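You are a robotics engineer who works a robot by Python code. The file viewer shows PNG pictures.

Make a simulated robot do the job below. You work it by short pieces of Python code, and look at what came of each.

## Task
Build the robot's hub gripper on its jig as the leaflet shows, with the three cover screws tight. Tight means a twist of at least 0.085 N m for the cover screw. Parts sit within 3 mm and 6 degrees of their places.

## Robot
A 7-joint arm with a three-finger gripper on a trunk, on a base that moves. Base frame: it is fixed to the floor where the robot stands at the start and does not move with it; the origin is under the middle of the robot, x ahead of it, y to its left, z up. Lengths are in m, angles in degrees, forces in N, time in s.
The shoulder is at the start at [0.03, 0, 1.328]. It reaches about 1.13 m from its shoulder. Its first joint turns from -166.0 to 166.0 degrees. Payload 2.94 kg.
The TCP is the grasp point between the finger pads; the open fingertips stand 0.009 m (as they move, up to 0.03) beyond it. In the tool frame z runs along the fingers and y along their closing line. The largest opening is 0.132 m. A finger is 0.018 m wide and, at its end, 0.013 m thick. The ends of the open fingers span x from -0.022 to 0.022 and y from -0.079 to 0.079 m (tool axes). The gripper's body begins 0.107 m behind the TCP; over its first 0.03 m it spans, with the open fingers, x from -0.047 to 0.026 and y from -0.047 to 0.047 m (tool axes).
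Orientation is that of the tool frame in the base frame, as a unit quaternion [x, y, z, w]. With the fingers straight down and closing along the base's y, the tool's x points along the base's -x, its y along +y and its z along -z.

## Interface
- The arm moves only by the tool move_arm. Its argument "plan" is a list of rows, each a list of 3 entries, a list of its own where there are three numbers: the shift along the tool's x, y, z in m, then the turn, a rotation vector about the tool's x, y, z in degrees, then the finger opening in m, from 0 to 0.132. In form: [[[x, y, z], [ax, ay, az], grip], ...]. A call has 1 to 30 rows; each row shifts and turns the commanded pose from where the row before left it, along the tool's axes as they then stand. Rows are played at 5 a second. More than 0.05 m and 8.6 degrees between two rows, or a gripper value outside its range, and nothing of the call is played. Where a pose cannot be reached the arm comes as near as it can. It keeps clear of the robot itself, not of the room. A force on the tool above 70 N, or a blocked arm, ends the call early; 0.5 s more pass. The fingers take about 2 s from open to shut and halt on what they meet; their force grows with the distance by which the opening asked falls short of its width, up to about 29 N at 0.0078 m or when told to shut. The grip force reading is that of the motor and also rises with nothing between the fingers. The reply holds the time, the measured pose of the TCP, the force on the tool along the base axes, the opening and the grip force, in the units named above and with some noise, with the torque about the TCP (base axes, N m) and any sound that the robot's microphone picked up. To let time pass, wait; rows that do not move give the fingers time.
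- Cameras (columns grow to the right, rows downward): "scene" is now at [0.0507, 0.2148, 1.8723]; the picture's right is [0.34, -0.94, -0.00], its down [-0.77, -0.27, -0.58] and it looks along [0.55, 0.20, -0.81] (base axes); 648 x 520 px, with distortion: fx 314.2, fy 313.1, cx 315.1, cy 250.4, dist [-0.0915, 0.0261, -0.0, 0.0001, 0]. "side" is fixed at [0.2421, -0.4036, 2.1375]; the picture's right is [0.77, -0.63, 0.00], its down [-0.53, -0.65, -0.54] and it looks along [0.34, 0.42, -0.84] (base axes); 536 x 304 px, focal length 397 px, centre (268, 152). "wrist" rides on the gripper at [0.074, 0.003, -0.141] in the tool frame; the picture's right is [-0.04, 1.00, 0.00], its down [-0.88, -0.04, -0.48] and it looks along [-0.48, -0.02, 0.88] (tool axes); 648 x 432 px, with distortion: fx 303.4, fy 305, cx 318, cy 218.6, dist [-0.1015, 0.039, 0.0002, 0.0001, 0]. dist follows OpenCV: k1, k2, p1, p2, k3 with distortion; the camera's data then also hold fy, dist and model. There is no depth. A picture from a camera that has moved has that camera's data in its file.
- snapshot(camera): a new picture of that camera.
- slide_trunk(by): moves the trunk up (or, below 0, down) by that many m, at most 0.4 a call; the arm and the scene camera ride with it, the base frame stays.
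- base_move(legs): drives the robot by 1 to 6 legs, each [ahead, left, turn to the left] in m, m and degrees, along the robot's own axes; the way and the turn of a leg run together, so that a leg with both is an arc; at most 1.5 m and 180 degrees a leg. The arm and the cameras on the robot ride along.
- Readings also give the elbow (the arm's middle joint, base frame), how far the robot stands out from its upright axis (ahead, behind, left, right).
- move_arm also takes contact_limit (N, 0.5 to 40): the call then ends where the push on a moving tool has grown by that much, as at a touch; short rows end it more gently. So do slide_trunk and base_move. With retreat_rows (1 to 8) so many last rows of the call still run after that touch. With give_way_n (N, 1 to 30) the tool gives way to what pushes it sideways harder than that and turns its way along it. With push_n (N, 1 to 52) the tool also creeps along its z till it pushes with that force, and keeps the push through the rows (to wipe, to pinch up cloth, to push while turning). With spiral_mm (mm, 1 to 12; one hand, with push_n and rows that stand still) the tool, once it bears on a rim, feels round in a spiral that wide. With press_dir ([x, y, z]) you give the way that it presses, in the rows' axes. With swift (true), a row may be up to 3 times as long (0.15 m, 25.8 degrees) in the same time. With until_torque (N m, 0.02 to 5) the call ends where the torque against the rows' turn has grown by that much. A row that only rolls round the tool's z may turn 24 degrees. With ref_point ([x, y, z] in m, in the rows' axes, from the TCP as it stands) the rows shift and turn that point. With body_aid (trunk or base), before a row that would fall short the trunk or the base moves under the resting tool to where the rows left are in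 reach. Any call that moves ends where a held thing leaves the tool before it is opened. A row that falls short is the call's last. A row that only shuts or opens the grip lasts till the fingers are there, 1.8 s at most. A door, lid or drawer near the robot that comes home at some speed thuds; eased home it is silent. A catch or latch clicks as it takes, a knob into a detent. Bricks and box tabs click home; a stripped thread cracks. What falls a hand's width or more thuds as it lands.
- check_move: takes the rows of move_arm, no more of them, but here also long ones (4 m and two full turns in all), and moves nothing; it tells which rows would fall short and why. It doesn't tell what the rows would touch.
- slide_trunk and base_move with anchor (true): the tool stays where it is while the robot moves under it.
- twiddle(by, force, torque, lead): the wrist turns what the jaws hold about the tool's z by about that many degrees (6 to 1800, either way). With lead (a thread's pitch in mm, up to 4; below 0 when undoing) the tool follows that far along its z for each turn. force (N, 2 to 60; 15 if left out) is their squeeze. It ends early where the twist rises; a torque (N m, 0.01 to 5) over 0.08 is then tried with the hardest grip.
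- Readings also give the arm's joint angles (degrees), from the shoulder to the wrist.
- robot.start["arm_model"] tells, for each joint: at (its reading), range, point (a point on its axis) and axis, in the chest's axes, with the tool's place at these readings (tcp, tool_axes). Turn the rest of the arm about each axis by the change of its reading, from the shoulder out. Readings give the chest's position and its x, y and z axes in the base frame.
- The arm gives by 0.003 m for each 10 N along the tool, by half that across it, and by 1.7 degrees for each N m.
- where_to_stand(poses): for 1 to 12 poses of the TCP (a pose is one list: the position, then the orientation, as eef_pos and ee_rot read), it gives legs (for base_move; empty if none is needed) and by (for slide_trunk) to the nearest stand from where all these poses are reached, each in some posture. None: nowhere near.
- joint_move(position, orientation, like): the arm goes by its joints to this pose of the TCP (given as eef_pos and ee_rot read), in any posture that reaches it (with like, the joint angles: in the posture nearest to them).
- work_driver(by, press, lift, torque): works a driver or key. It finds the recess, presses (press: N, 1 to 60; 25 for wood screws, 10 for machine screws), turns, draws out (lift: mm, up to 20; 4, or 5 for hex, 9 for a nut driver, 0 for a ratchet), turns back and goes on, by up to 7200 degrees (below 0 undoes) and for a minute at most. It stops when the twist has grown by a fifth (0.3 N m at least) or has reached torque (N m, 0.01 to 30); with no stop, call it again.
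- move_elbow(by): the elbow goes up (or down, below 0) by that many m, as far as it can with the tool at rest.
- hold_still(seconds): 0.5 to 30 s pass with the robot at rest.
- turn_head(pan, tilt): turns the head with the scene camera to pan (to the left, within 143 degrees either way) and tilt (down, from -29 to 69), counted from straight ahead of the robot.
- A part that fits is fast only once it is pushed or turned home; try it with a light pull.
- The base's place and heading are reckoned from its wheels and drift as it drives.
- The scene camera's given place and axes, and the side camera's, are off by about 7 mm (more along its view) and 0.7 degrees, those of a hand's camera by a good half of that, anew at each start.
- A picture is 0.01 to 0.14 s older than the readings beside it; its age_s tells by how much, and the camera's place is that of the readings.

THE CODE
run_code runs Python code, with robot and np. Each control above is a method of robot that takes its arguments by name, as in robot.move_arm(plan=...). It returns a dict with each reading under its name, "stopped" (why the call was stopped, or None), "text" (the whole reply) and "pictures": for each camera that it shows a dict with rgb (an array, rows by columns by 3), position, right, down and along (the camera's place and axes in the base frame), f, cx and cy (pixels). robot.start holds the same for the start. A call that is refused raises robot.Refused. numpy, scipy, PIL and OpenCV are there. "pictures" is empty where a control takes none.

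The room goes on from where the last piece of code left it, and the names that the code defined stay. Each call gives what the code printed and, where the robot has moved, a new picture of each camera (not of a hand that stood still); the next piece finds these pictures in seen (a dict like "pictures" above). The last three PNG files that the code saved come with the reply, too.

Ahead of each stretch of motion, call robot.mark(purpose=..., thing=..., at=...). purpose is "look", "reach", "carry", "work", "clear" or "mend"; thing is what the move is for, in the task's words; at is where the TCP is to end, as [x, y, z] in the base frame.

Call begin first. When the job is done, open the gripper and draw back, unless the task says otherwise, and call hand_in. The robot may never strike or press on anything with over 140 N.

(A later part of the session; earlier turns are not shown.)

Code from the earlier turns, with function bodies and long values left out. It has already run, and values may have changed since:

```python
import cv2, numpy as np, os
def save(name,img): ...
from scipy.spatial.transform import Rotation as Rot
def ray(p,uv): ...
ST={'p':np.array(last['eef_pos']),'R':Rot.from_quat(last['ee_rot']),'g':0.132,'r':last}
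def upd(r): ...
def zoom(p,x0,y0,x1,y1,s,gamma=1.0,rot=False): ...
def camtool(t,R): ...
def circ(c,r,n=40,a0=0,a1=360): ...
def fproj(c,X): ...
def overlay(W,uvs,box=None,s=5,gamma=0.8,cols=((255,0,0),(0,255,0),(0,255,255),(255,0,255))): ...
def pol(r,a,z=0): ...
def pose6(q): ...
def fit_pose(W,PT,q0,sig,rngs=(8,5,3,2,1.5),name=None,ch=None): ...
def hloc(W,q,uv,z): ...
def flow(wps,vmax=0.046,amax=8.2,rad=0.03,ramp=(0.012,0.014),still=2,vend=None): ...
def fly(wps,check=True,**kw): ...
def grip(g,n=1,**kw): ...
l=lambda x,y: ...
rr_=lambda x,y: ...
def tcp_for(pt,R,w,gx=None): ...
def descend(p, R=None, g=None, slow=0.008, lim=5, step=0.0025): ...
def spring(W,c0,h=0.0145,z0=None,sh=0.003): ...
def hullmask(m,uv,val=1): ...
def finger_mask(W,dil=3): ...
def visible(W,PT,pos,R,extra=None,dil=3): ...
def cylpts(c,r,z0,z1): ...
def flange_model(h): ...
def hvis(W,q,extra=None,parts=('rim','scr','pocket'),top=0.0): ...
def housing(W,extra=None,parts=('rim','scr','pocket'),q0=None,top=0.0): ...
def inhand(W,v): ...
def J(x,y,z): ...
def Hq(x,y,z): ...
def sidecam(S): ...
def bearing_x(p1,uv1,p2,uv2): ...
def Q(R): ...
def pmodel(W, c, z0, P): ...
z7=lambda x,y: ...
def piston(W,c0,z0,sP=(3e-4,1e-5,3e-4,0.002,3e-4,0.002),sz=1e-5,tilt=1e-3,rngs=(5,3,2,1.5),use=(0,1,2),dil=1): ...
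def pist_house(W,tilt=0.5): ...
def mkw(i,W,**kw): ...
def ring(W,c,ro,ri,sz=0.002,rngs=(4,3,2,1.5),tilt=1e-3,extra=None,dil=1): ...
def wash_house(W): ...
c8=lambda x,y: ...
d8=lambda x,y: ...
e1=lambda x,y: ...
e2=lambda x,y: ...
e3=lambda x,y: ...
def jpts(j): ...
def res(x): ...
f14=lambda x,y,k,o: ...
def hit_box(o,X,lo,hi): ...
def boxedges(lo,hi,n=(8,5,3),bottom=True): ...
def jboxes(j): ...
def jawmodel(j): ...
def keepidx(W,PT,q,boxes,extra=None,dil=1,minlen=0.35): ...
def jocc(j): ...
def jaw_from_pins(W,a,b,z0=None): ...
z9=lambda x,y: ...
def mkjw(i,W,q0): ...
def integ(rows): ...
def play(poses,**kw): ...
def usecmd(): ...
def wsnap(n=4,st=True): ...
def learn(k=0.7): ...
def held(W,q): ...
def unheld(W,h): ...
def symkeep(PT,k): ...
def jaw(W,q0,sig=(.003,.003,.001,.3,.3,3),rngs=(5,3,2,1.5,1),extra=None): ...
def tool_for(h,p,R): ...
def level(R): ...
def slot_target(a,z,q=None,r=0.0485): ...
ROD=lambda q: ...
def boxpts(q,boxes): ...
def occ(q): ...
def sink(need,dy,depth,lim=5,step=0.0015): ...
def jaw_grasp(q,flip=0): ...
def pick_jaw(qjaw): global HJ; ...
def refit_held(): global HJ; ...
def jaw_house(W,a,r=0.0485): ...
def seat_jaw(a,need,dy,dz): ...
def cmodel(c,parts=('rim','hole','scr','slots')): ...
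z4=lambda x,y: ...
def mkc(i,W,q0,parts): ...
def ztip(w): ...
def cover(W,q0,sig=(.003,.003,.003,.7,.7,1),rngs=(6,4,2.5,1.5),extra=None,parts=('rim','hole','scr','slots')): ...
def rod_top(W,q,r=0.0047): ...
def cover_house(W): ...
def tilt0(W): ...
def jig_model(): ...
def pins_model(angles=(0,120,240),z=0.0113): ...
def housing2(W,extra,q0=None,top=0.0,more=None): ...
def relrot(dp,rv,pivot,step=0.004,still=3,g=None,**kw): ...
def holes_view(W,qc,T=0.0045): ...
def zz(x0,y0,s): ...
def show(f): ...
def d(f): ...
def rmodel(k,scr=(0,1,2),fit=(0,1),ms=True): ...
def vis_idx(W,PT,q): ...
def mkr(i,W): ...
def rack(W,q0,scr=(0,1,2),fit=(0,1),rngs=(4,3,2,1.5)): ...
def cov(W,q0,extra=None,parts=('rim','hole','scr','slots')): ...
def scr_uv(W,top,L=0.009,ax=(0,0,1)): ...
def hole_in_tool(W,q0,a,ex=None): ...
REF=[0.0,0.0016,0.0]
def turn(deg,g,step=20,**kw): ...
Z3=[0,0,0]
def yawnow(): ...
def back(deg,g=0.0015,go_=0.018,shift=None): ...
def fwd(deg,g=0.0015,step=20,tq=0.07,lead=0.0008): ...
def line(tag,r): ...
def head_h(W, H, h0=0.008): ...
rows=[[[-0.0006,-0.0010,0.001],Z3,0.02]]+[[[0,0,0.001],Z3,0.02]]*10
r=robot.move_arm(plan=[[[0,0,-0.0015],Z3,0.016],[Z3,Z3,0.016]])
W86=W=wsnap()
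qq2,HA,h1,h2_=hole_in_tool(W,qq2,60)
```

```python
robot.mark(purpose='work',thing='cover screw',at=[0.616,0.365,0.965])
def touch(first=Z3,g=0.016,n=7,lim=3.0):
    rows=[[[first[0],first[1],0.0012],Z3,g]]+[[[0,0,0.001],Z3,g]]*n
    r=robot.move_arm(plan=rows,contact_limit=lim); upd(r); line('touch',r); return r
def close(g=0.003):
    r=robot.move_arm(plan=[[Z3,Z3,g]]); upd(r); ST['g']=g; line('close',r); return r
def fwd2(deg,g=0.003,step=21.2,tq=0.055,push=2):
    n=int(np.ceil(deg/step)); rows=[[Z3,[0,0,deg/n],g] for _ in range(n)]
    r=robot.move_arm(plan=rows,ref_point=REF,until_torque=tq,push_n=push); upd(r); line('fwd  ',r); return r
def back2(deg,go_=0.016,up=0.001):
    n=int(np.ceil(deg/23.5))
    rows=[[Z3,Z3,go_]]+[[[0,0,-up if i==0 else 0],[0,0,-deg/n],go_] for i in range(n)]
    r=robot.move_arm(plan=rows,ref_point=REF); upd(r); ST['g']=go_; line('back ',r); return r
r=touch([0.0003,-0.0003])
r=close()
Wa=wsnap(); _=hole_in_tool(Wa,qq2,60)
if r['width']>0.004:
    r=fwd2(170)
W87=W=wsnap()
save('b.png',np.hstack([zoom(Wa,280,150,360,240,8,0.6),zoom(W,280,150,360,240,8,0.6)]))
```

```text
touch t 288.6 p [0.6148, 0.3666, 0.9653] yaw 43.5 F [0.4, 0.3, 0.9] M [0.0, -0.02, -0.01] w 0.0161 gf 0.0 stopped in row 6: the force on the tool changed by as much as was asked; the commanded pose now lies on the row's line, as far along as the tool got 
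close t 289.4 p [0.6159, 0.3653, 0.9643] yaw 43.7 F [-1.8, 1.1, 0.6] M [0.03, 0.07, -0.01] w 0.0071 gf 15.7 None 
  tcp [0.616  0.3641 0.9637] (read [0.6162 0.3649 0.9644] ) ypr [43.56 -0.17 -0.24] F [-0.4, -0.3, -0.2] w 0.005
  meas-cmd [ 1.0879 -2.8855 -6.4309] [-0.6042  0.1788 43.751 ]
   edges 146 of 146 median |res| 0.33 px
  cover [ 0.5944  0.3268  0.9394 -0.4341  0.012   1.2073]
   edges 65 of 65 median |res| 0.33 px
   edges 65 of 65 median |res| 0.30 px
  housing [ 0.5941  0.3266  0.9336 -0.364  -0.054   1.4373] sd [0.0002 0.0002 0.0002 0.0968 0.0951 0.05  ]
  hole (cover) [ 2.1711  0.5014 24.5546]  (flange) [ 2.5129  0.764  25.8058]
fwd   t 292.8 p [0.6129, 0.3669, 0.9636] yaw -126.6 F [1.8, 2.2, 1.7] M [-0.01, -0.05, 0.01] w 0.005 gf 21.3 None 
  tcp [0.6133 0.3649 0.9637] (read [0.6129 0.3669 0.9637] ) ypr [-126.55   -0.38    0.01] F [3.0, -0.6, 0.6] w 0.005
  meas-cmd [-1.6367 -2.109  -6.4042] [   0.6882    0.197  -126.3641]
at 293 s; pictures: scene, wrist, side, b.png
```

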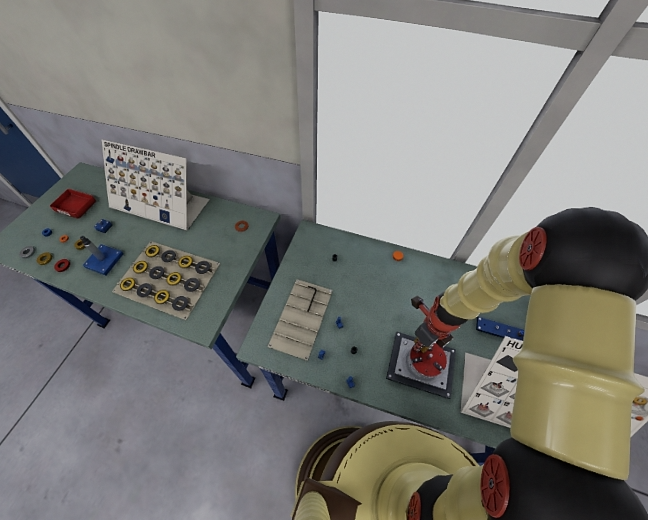

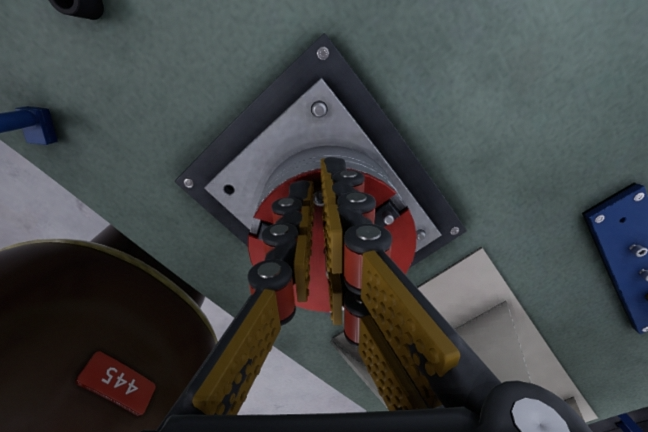

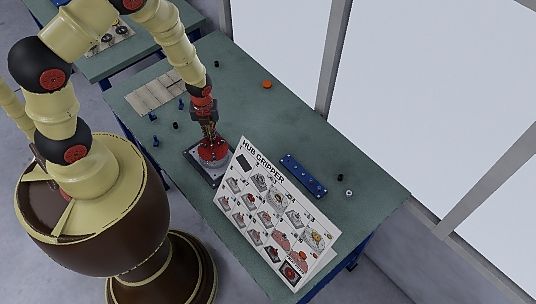

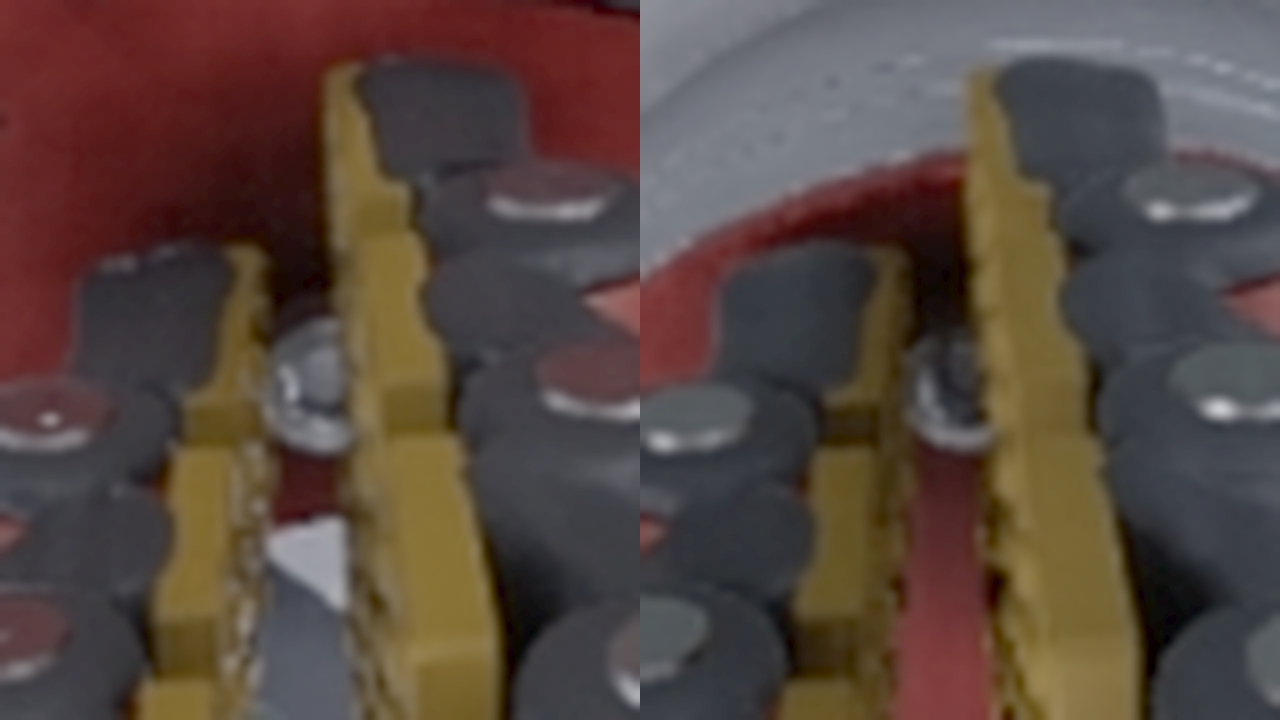

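```python
def stroke(deg=180,n=5):
    back2(deg); r=touch(n=n)
    r=robot.move_arm(plan=[[Z3,Z3,0.003],[Z3,Z3,0.003]]); upd(r); ST['g']=0.003; line('close',r)
    if r['width']<0.004: return r,'lost'
    r=fwd2(deg); return r,r['stopped']
for i in range(3):
    r,s=stroke(180)
    if s: break
print(r['text'])
W88=W=wsnap()
save('b.png',zoom(W,280,150,360,240,8,0.6))
```

```text
back  t 296.2 p [0.6165, 0.3653, 0.9629] yaw 53.4 F [0.0, 3.2, 5.2] M [0.0, 0.06, 0.0] w 0.0161 gf 0.0 None 
touch t 297.3 p [0.6164, 0.3649, 0.9629] yaw 53.5 F [0.3, 0.6, 2.2] M [0.02, -0.03, -0.01] w 0.0161 gf 0.1 stopped in row 3: the force on the tool changed by as much as was asked; the commanded pose now lies on the row's line, as far along as the tool got 
close t 298.2 p [0.6153, 0.3657, 0.9634] yaw 53.5 F [0.8, 0.8, -0.3] M [-0.01, -0.03, -0.01] w 0.0055 gf 10.7 None 
fwd   t 299.7 p [0.6145, 0.3637, 0.9649] yaw -6.3 F [0.4, 1.2, 3.7] M [0.05, -0.06, -0.01] w 0.0055 gf 10.4 stopped in row 5: the torque grew by the amount asked; the commanded pose is now the measured one 
time_s: 299.7
eef_pos: [0.6145, 0.3637, 0.9649]
ee_rot: [0.055, 0.998, 0.0, 0.002]
force: [0.4, 1.2, 3.7]
moment: [0.05, -0.06, -0.01]
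width: 0.0055
gripper_force: 10.4
joint angles: [-2.7, 12.3, 46.6, 107.3, 0.1, 13.4, 9.1]
elbow: [0.4698, 0.3584, 1.6261]
joints allow a turn about the tool's z of: [160.0, -180.0]
trunk travel left (down, up): [-0.392, 0.148]
robot x, y, heading: [0.1784, 0.34, -0.1]
stands out: [0.483, 0.291, 0.301, 0.27]
chest position: [0.1843, 0.3448, 1.3275]
chest axes: [[1.0, 0.0004, -0.0039], [-0.0004, 1.0, -0.0013], [0.0039, 0.0013, 1.0]]
head pan, tilt: [19.7, 54.1]
stopped in row 5: the torque grew by the amount asked; the commanded pose is now the measured one
  tcp [0.6138 0.3642 0.9636] (read [0.6145 0.3637 0.9649] ) ypr [-6.29 -0.16 -0.01] F [-0.1, 0.4, 2.6] w 0.0055
  meas-cmd [-1.1077 -2.8266 -6.4781] [-0.1687  0.1836 -6.1077]
at 300 s; pictures: scene, wrist, side, b.png
```

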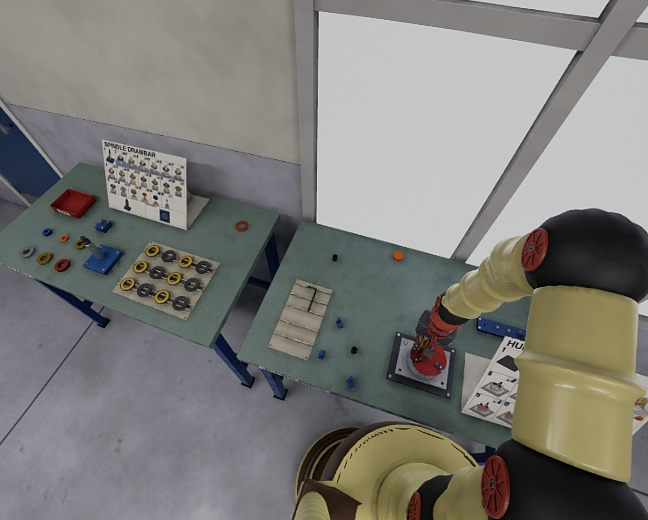

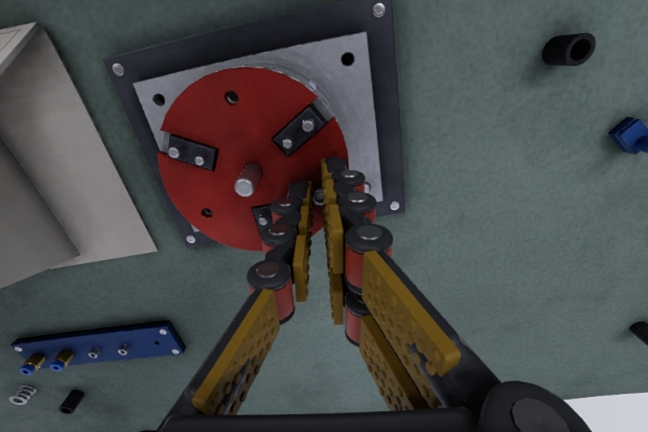

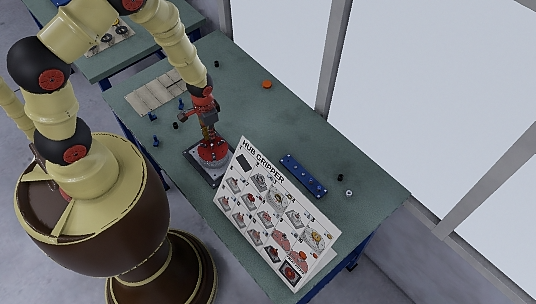

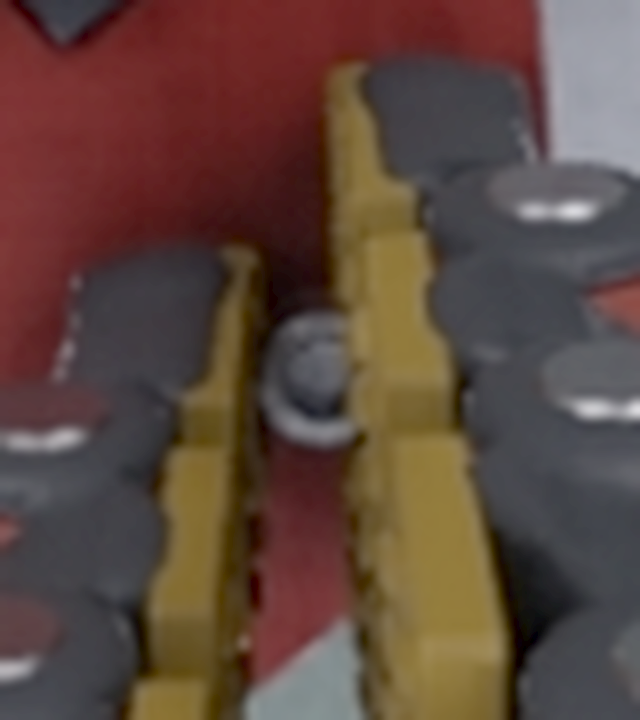

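```python
s=robot.snapshot(camera='wrist'); print([k for k in s.keys()])
r=robot.move_arm(plan=[[[0,0,-0.0004],Z3,0.0],[Z3,Z3,0.0],[Z3,Z3,0.0]]); upd(r); ST['g']=0.0; line('hard',r)
y0=yawnow()
r=robot.move_arm(plan=[[Z3,[0,0,4],0.0]]*22,ref_point=REF,until_torque=0.14); upd(r); line('tight',r)
print('turned',y0-yawnow()); print(r['text'])
W89=W=wsnap()
qq2,HA,h1,h2_=hole_in_tool(W,qq2,60)
save('b.png',np.hstack([zoom(W88,300,180,340,215,16,0.6),zoom(W,300,180,340,215,16,0.6)]))
```

```text
['stopped', 'text', 'taken', 'pictures']
hard t 305.7 p [0.6146, 0.3636, 0.9651] yaw -6.2 F [-2.0, 1.4, 2.0] M [0.06, 0.04, 0.01] w 0.0055 gf 9.9 None 
tight t 312.1 p [0.6133, 0.3661, 0.9656] yaw -94.1 F [-0.3, -0.7, 2.1] M [0.01, 0.03, 0.09] w 0.0078 gf 14.6 None 
turned 87.94565774386996
time_s: 312.1
eef_pos: [0.6133, 0.3661, 0.9656]
ee_rot: [0.732, 0.681, 0.001, 0.003]
force: [-0.3, -0.7, 2.1]
moment: [0.01, 0.03, 0.09]
width: 0.0078
gripper_force: 14.6
joint angles: [-3.1, 12.2, 46.7, 107.4, -0.4, 13.4, 97.6]
elbow: [0.4656, 0.3589, 1.6258]
joints allow a turn about the tool's z of: [70.0, -270.0]
trunk travel left (down, up): [-0.392, 0.148]
robot x, y, heading: [0.1784, 0.34, -0.1]
stands out: [0.483, 0.291, 0.301, 0.27]
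chest position: [0.1853, 0.345, 1.3279]
chest axes: [[1.0, 0.0003, -0.0039], [-0.0003, 1.0, -0.001], [0.0039, 0.001, 1.0]]
head pan, tilt: [19.7, 54.1]
  tcp [0.6137 0.3645 0.9651] (read [0.6133 0.3662 0.9656] ) ypr [-94.04  -0.2   -0.2 ] F [-0.4, -2.1, 1.2] w 0.0078
  meas-cmd [-1.2389 -2.5258 -4.9624] [  0.1434   0.1014 -93.8553]
   edges 49 of 51 median |res| 0.27 px
  cover [0.5959 0.3315 0.9405 0.2331 0.367  1.9108]
   edges 76 of 76 median |res| 0.21 px
   edges 75 of 75 median |res| 0.23 px
  housing [0.595  0.3302 0.9334 0.1949 0.3165 1.4802] sd [0.0002 0.0001 0.0003 0.0983 0.0985 0.0654]
  hole (cover) [ 3.5695  1.224  24.597 ]  (flange) [ 2.0568  0.6962 27.18  ]
at 313 s; pictures: scene, wrist, side, b.png
```

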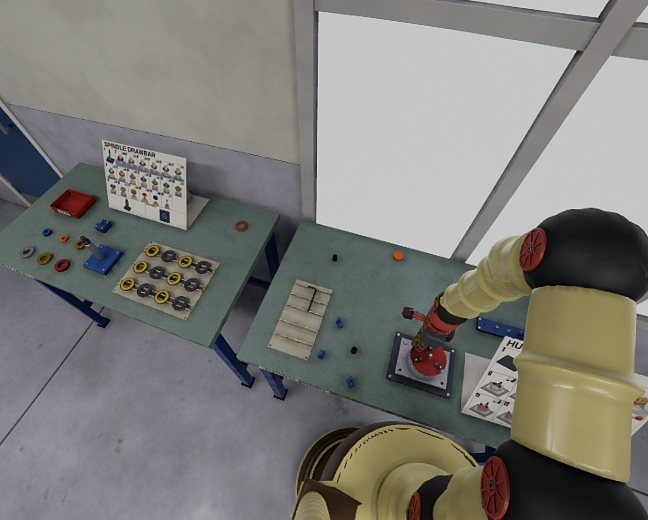

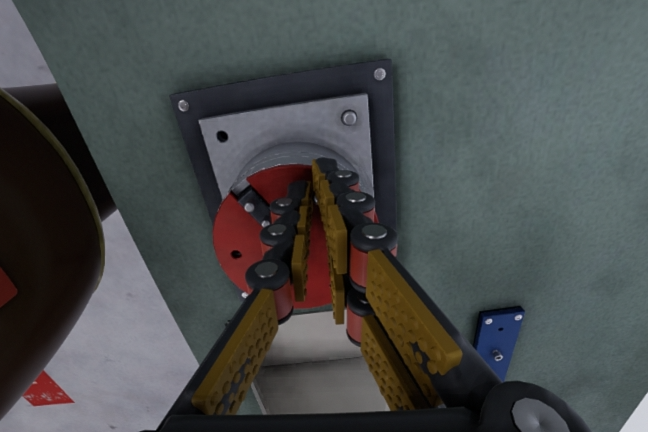

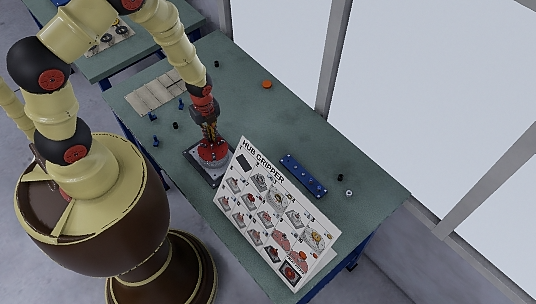

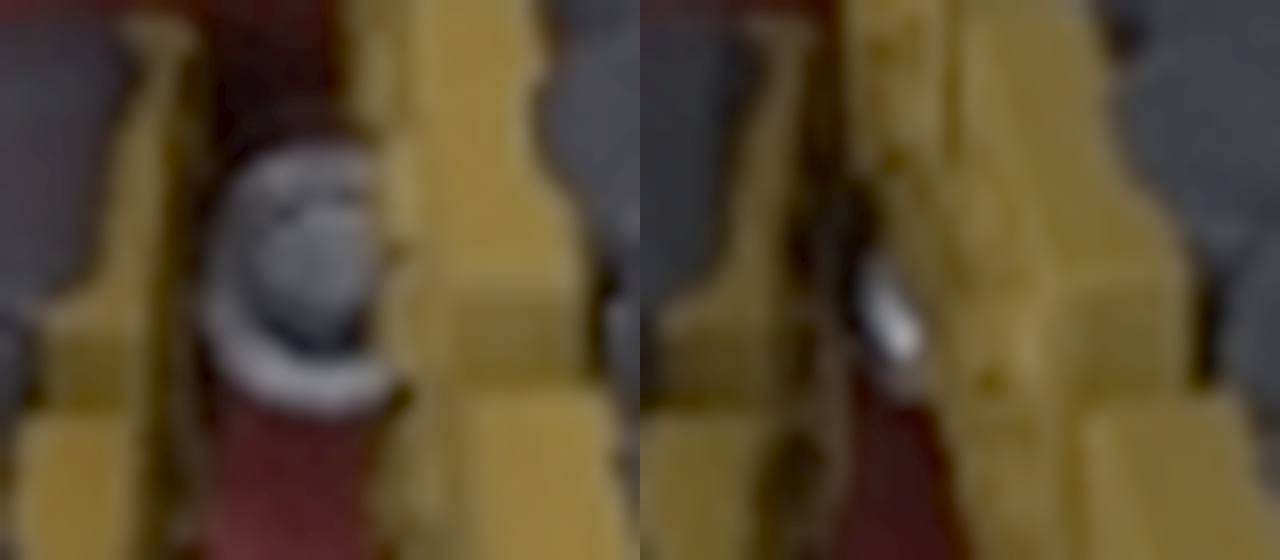

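```python
def mz(n=5):
    M=[];F=[]
    for i in range(n):
        r=robot.move_arm(plan=[[Z3,Z3,ST['g']]]); upd(r); M.append(r['moment']); F.append(r['force'])
    M=np.array(M); print('Mz',M[:,2],'mean %.3f'%M[:,2].mean(),'F',np.mean(F,0).round(1),'w',r['width'],'gf',r['gripper_force'],'t',r['time_s']); return M[:,2].mean()
mz(5)
```

```text
Mz [0.02 0.04 0.03 0.05 0.03] mean 0.034 F [-0.6 -1.6  1.6] w 0.0078 gf 14.7 t 314.0
at 314 s; pictures: scene, wrist, side
```

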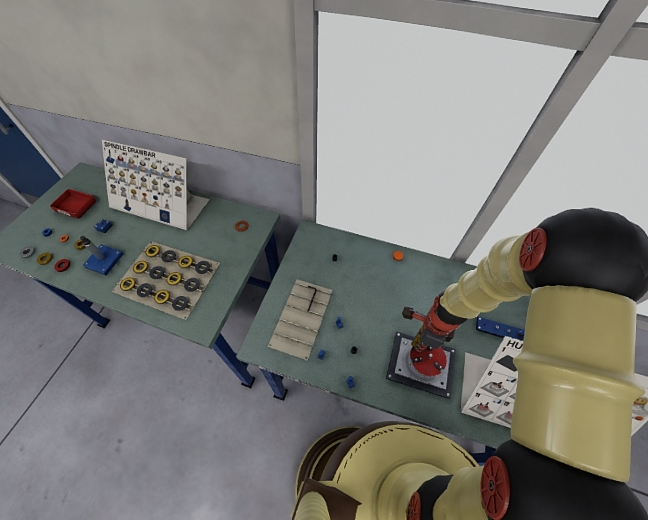

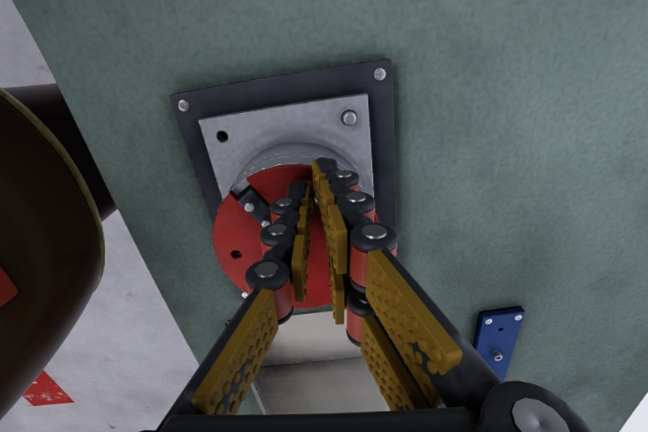

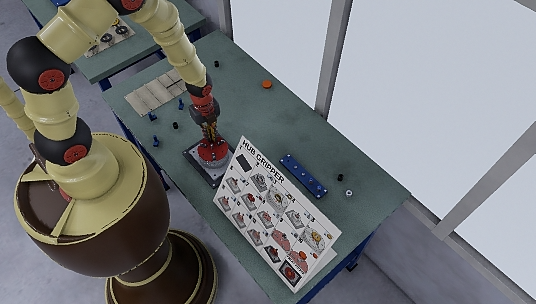

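```python
r=back2(110,up=0.0015)
Wa=wsnap(); qq2,HA,h1,h2_=hole_in_tool(Wa,np.r_[0.5935,0.3275,0.9395,0,0,1.5],60); head_h(Wa,HA,0.0062)
save('b.png',overlay(Wa,[head_h.uv],(280,150,360,240),10,0.6))
```

```text
back  t 316.1 p [0.6153, 0.3637, 0.9661] yaw 16.2 F [0.0, -0.6, -0.2] M [0.0, -0.04, 0.01] w 0.0165 gf 0.2 None 
  tcp [0.6153 0.3649 0.966 ] (read [0.6158 0.3634 0.9666] ) ypr [15.91 -0.09 -0.07] F [-0.9, 0.1, -1.0] w 0.0165
  meas-cmd [ 0.3503 -2.162  -4.0963] [-0.3174  0.2277 16.1011]
   edges 149 of 149 median |res| 0.30 px
  cover [ 0.5933  0.3285  0.9388 -0.4174  0.168   1.087 ]
   edges 95 of 95 median |res| 0.33 px
   edges 95 of 95 median |res| 0.33 px
  housing [ 0.593   0.3287  0.9334 -0.4052  0.133   1.3766] sd [0.0001 0.0001 0.0002 0.0948 0.0863 0.0425]
  hole (cover) [ 2.1639  0.3155 27.5041]  (flange) [ 2.4812  0.8088 28.4438]
   edges 40 of 40 median |res| 0.22 px
  head [-0.218   0.387   5.8967]
at 317 s; pictures: scene, wrist, side, b.png
```

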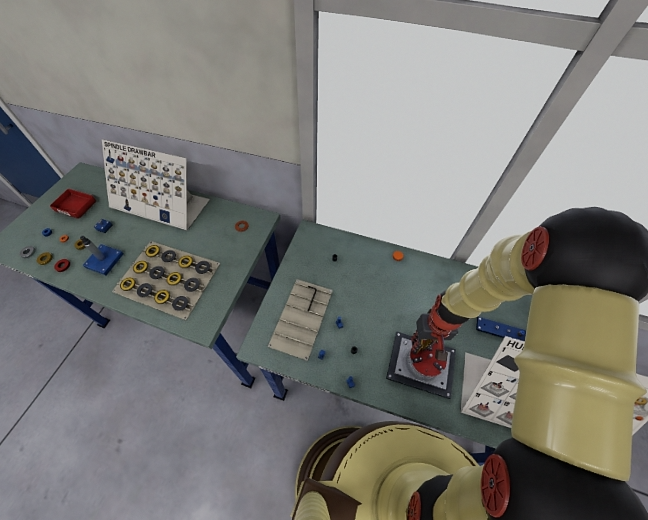

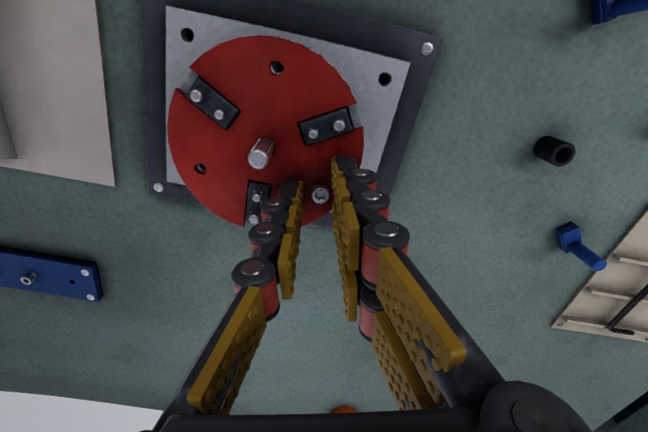

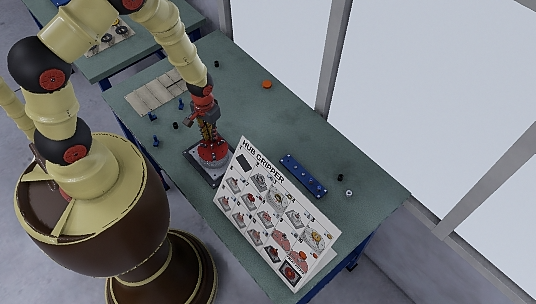

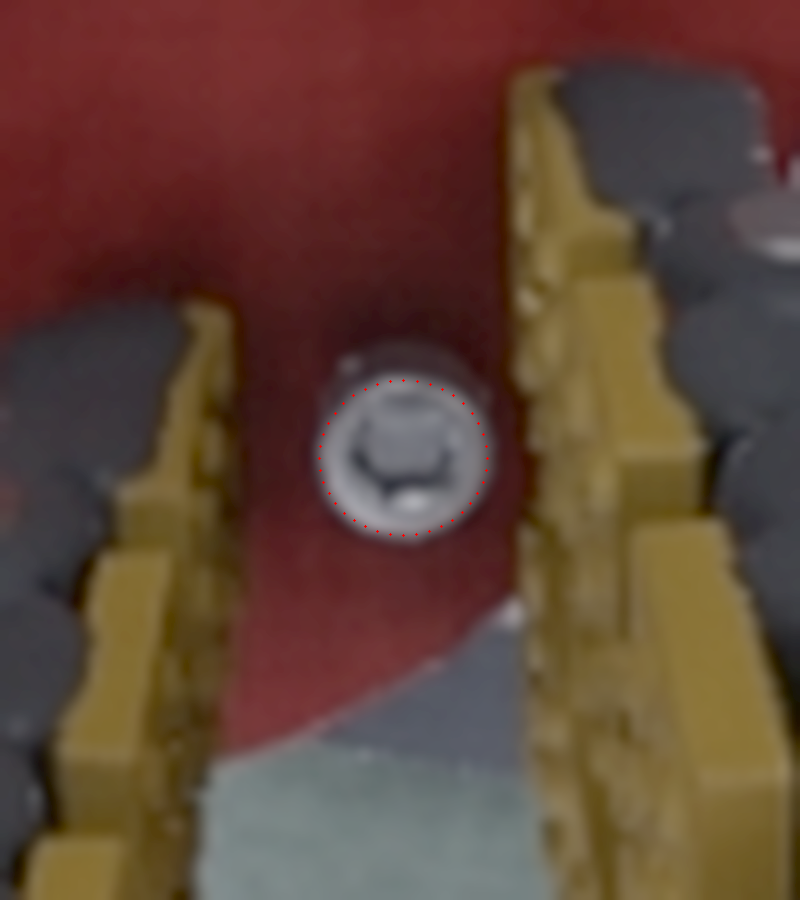

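```python
p,R=pose6(qq2); qh=housing2(Wa,[cylpts(p[:2],0.056,p[2]-0.005,p[2]+0.015)],q0=np.r_[p[:2],p[2]-0.0045,0,0,1.45],top=0.0045)
ph,Rh=pose6(qh)
for a in (60,180,300): print(a,((p+R.apply(pol(0.0412,a)))-(ph+Rh.apply(pol(0.0412,a))))*1000)
im=holes_view(Wa,qq2)
ims=[]
for a in (180,300):
    uv=fproj(Wa,(p+R.apply(pol(0.0412,a)))[None])[0].round().astype(int); ims.append(zoom(Wa,uv[0]-11,uv[1]-11,uv[0]+11,uv[1]+11,22,0.6))
save('a.png',np.hstack(ims))
if im is not None: save('b.png',im)
```

```text
edges 95 of 95 median |res| 0.33 px
   edges 95 of 95 median |res| 0.33 px
  housing [ 0.593   0.3287  0.9334 -0.4052  0.133   1.3766] sd [0.0001 0.0001 0.0002 0.0948 0.0863 0.0425]
60 [ 0.4493 -0.3544  5.4408]
180 [ 0.2625 -0.0458  5.4842]
300 [ 0.0888 -0.3621  5.4561]
at 317 s; pictures: a.png, b.png
```

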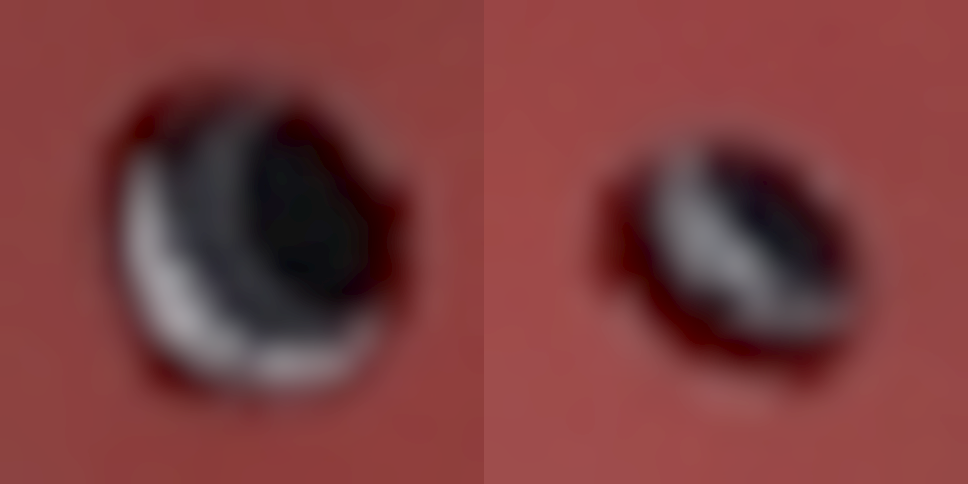

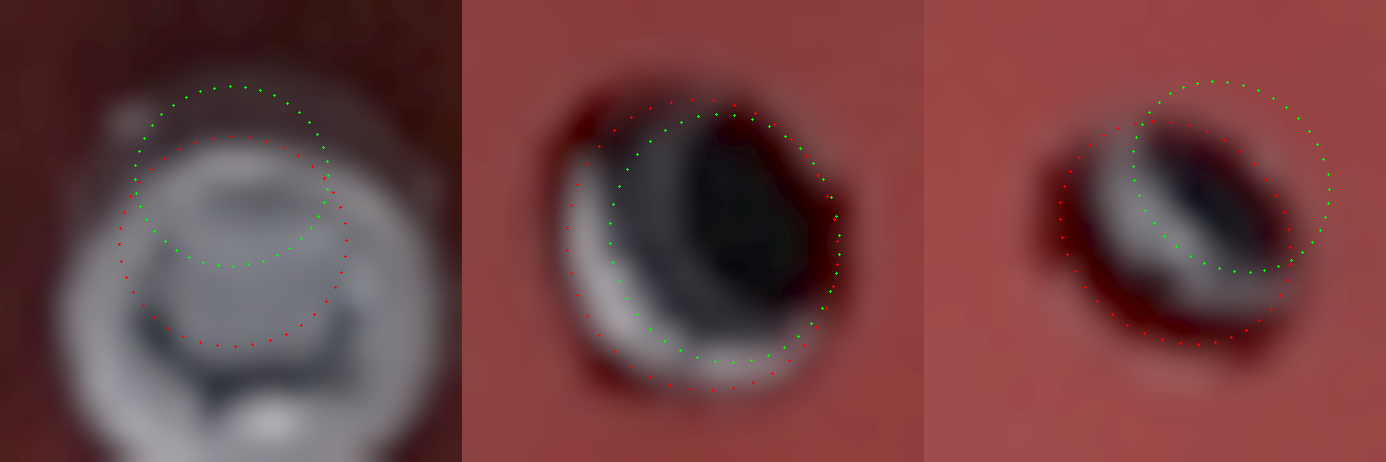

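```python
r=touch([0.0,-0.0002],n=5)
r=robot.move_arm(plan=[[Z3,Z3,0.0]]*3); upd(r); ST['g']=0.0; line('hard',r)
Wb=wsnap(); 
if Wb['w']>0.004 and ST['r']['gripper_force']>24:
    y0=yawnow()
    r=robot.move_arm(plan=[[Z3,[0,0,3],0.0]]*15,ref_point=REF,until_torque=0.13); upd(r); line('tight',r)
    print('turned',y0-yawnow())
W90=W=wsnap()
save('b.png',np.hstack([zoom(Wb,295,170,345,220,12,0.6),zoom(W,295,170,345,220,12,0.6)]))
```

```text
touch t 318.4 p [0.6154, 0.364, 0.965] yaw 16.0 F [-1.7, -0.2, 2.2] M [0.06, 0.04, -0.04] w 0.0165 gf 0.3 stopped in row 4: the force on the tool changed by as much as was asked; the commanded pose now lies on the row's line, as far along as the tool got 
hard t 319.9 p [0.6157, 0.3644, 0.965] yaw 15.7 F [-0.1, 3.7, -0.2] M [0.07, -0.02, -0.1] w 0.0069 gf 28.6 None 
  tcp [0.6149 0.3642 0.9639] (read [0.6156 0.3644 0.965 ] ) ypr [15.8   0.14 -0.05] F [0.2, 3.6, 0.0] w 0.0069
  meas-cmd [-0.0896 -2.8676 -6.1884] [-0.2661  0.4593 15.9832]
tight t 323.4 p [0.6141, 0.3637, 0.9661] yaw -16.0 F [-0.3, -1.8, 2.0] M [-0.01, 0.01, -0.06] w 0.005 gf 27.2 stopped in row 12: the torque grew by the amount asked; the commanded pose is now the measured one 
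turned 31.78038359923454
  tcp [0.615  0.363  0.9656] (read [0.6141 0.3637 0.9661] ) ypr [-15.78   0.07  -0.24] F [-0.1, -1.3, 2.7] w 0.005
  meas-cmd [ 0.0231 -4.0196 -4.4777] [ -0.3921   0.3966 -15.5898]
at 324 s; pictures: scene, wrist, side, b.png
```

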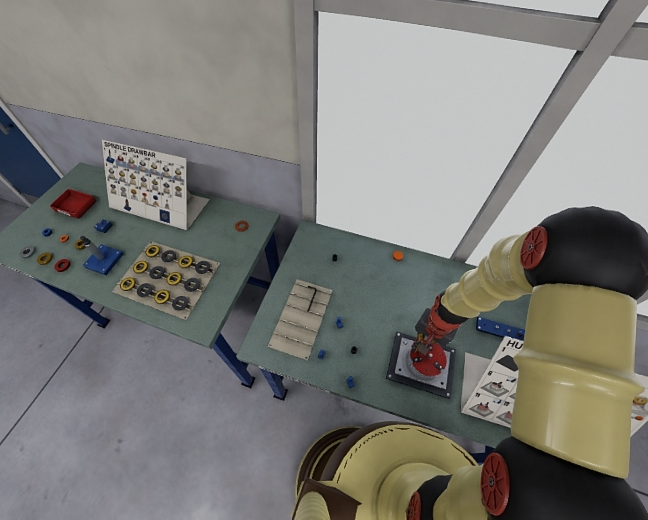

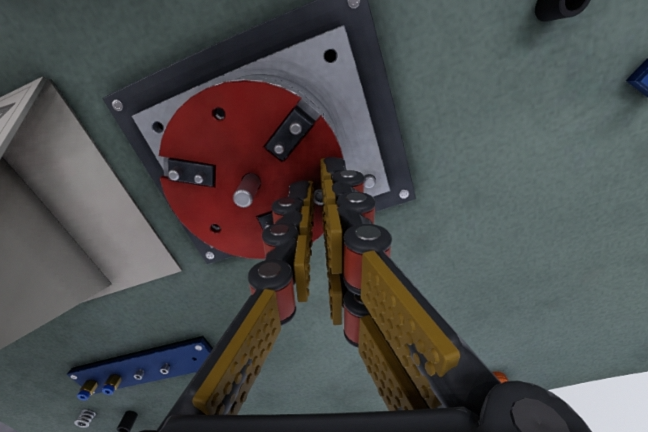

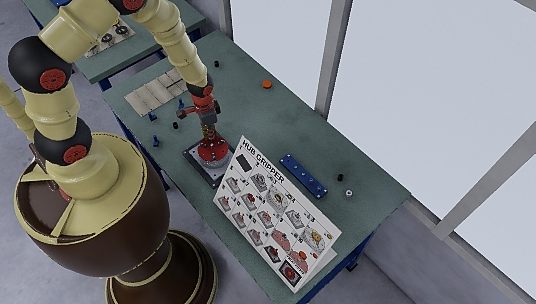

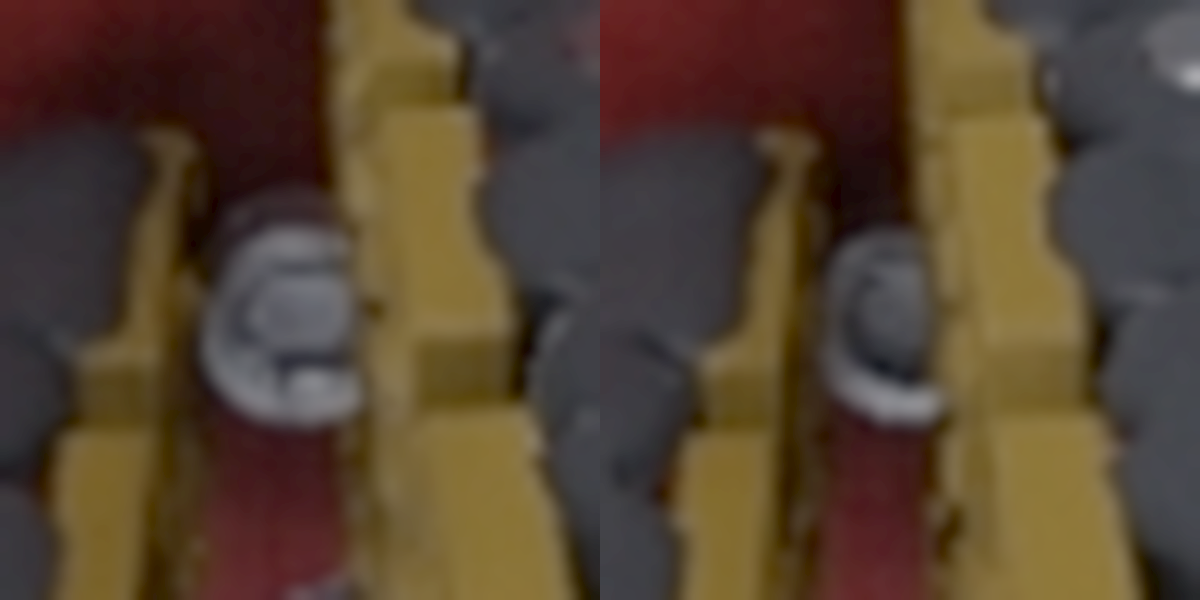

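```python
b=mz(4)
for i in range(4):
    r=robot.move_arm(plan=[[Z3,[0,0,3],0.0]]*2,ref_point=REF); upd(r); line('step',r)
    if r['moment'][2]>0.12 or r['width']<0.003: break
mz(3)
W91=W=wsnap()
save('b.png',np.hstack([zoom(W90,295,170,345,220,12,0.6),zoom(W,295,170,345,220,12,0.6)]))
```

```text
Mz [ 0.01 -0.03  0.03  0.02] mean 0.008 F [-1. -2.  2.] w 0.0044 gf 28.1 t 325.1
step t 325.9 p [0.614, 0.3637, 0.9661] yaw -21.5 F [-1.4, -0.4, 2.0] M [0.03, 0.02, 0.15] w 0.0052 gf 27.9 None 
Mz [0.09 0.09 0.07] mean 0.083 F [-2.2  1.5  2.3] w 0.0052 gf 27.5 t 326.7
  tcp [0.6141 0.3639 0.9643] (read [0.614  0.3636 0.9661] ) ypr [-21.54   0.18  -0.21] F [-2.8, 1.1, 1.5] w 0.0052
  meas-cmd [-0.8163 -3.1517 -5.8001] [ -0.3613   0.5115 -21.3555]
at 327 s; pictures: scene, wrist, side, b.png
```

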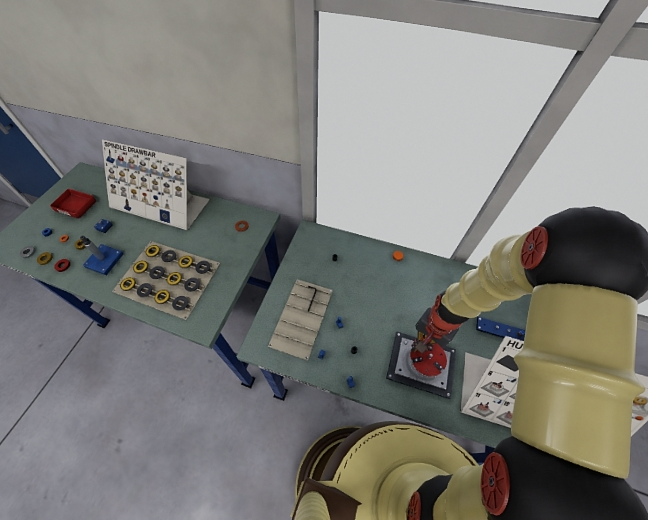

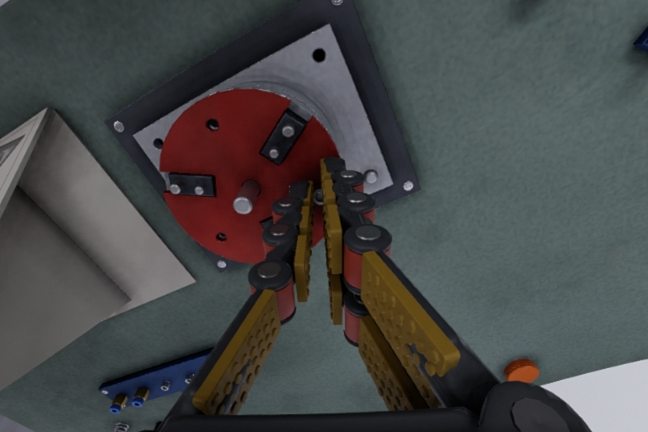

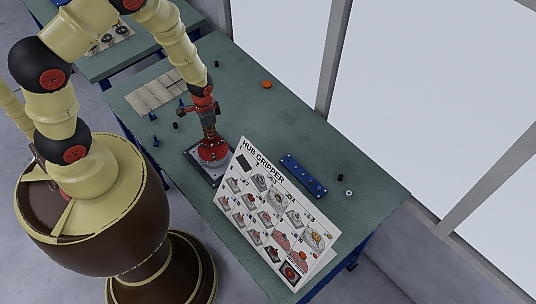

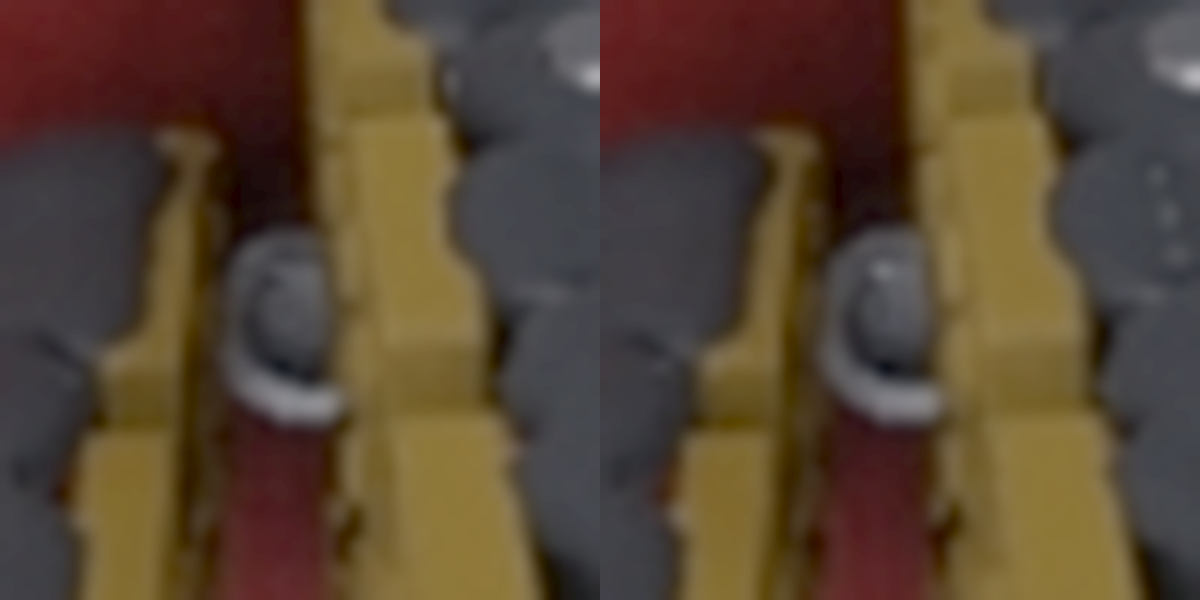

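```python
for i in range(2):
    r=robot.move_arm(plan=[[Z3,[0,0,3],0.0]]*2,ref_point=REF); upd(r); line('step',r)
    m=mz(3)
    if m>0.11 or r['width']<0.003: break
W92=W=wsnap()
qh=housing2(W,[cylpts(p[:2],0.056,p[2]-0.005,p[2]+0.015)],q0=np.r_[p[:2],p[2]-0.0045,0,0,1.45],top=0.0045)
qq2,HA,h1,h2_=hole_in_tool(W,np.r_[qh[:2],qh[2]+0.0055,0,0,1.2],60)
save('b.png',np.hstack([zoom(W91,295,170,345,220,12,0.6),zoom(W,295,170,345,220,12,0.6)]))
```

```text
step t 327.9 p [0.6139, 0.3637, 0.9662] yaw -27.2 F [-1.1, 0.1, 0.3] M [0.0, 0.02, 0.19] w 0.0052 gf 27.1 None 
Mz [0.16 0.09 0.06] mean 0.103 F [-0.8 -1.9 -0.1] w 0.0052 gf 27.4 t 328.7
step t 329.5 p [0.6137, 0.3638, 0.9662] yaw -33.2 F [-1.0, -1.6, 2.3] M [-0.06, 0.0, 0.18] w 0.0053 gf 27.5 None 
Mz [0.12 0.1  0.09] mean 0.103 F [-1.  -2.4  1.5] w 0.0053 gf 28.1 t 330.6
  tcp [0.6144 0.3642 0.965 ] (read [0.6138 0.3638 0.9662] ) ypr [-33.79   0.05  -0.24] F [0.4, -3.7, -0.2] w 0.0053
  meas-cmd [-0.6014 -2.8562 -5.0638] [ -0.3309   0.3651 -33.6042]
   edges 80 of 81 median |res| 0.17 px
   edges 79 of 79 median |res| 0.17 px
  housing [ 0.5931  0.3305  0.9334 -0.2255  0.37    1.3711] sd [0.0001 0.0001 0.0002 0.0809 0.0922 0.0479]
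   edges 112 of 112 median |res| 0.26 px
  cover [ 0.5932  0.3304  0.9394 -0.2838  0.3355  1.5792]
   edges 78 of 78 median |res| 0.17 px
   edges 79 of 79 median |res| 0.17 px
  housing [ 0.5931  0.3305  0.9334 -0.227   0.3708  1.3695] sd [0.0001 0.0001 0.0002 0.0809 0.0923 0.048 ]
  hole (cover) [ 2.6819  1.2733 25.9285]  (flange) [ 2.6653  1.3368 27.4092]
at 331 s; pictures: scene, wrist, side, b.png
```

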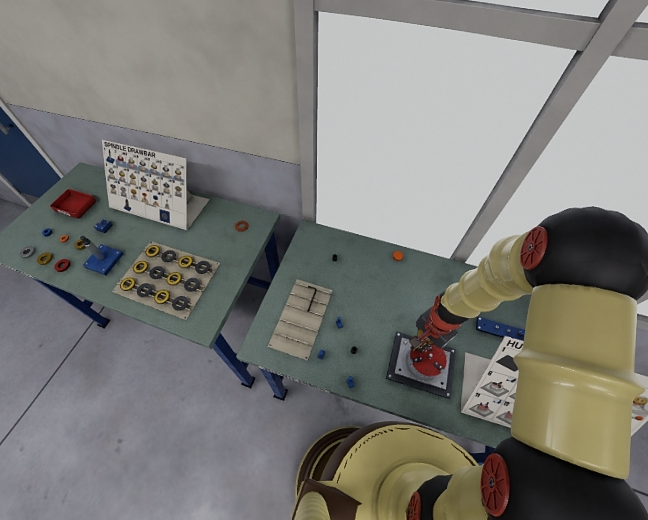

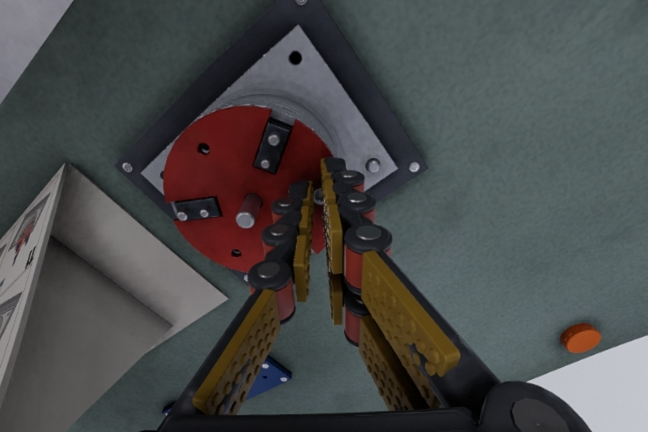

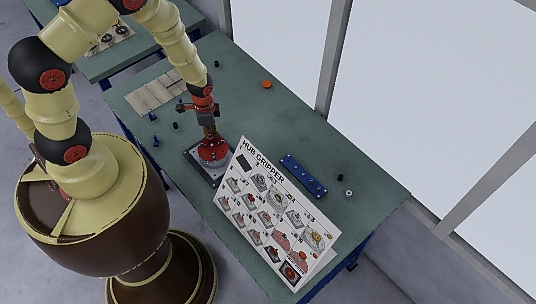

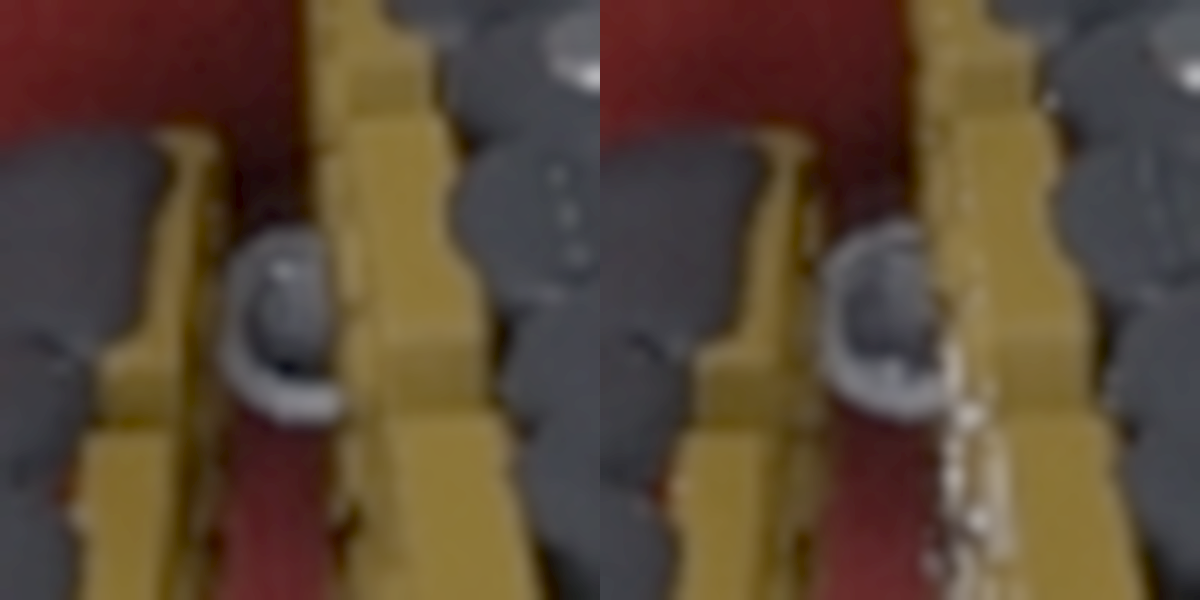

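```python
C0=camtool(np.zeros(3),Rot.identity())
def toolpt(W,uv,x):
    dvec=W['tR'].inv().apply(ray(W,uv)); o=W['tR'].inv().apply(np.array(W['position'])-W['tp'])
    return o+dvec*(x-o[0])/dvec[0]
G=[]
for y in np.arange(0.005,0.036,0.005): G.append(fproj(Wa,np.array([inhand(Wa,[0.0244,y,z]) for z in np.arange(-0.03,0.0251,0.005)])))
save('a.png',overlay(Wa,G,(325,148,415,250),11,0.55))
print(Wa['w'])
```

```text
0.0165
at 331 s; pictures: a.png
```

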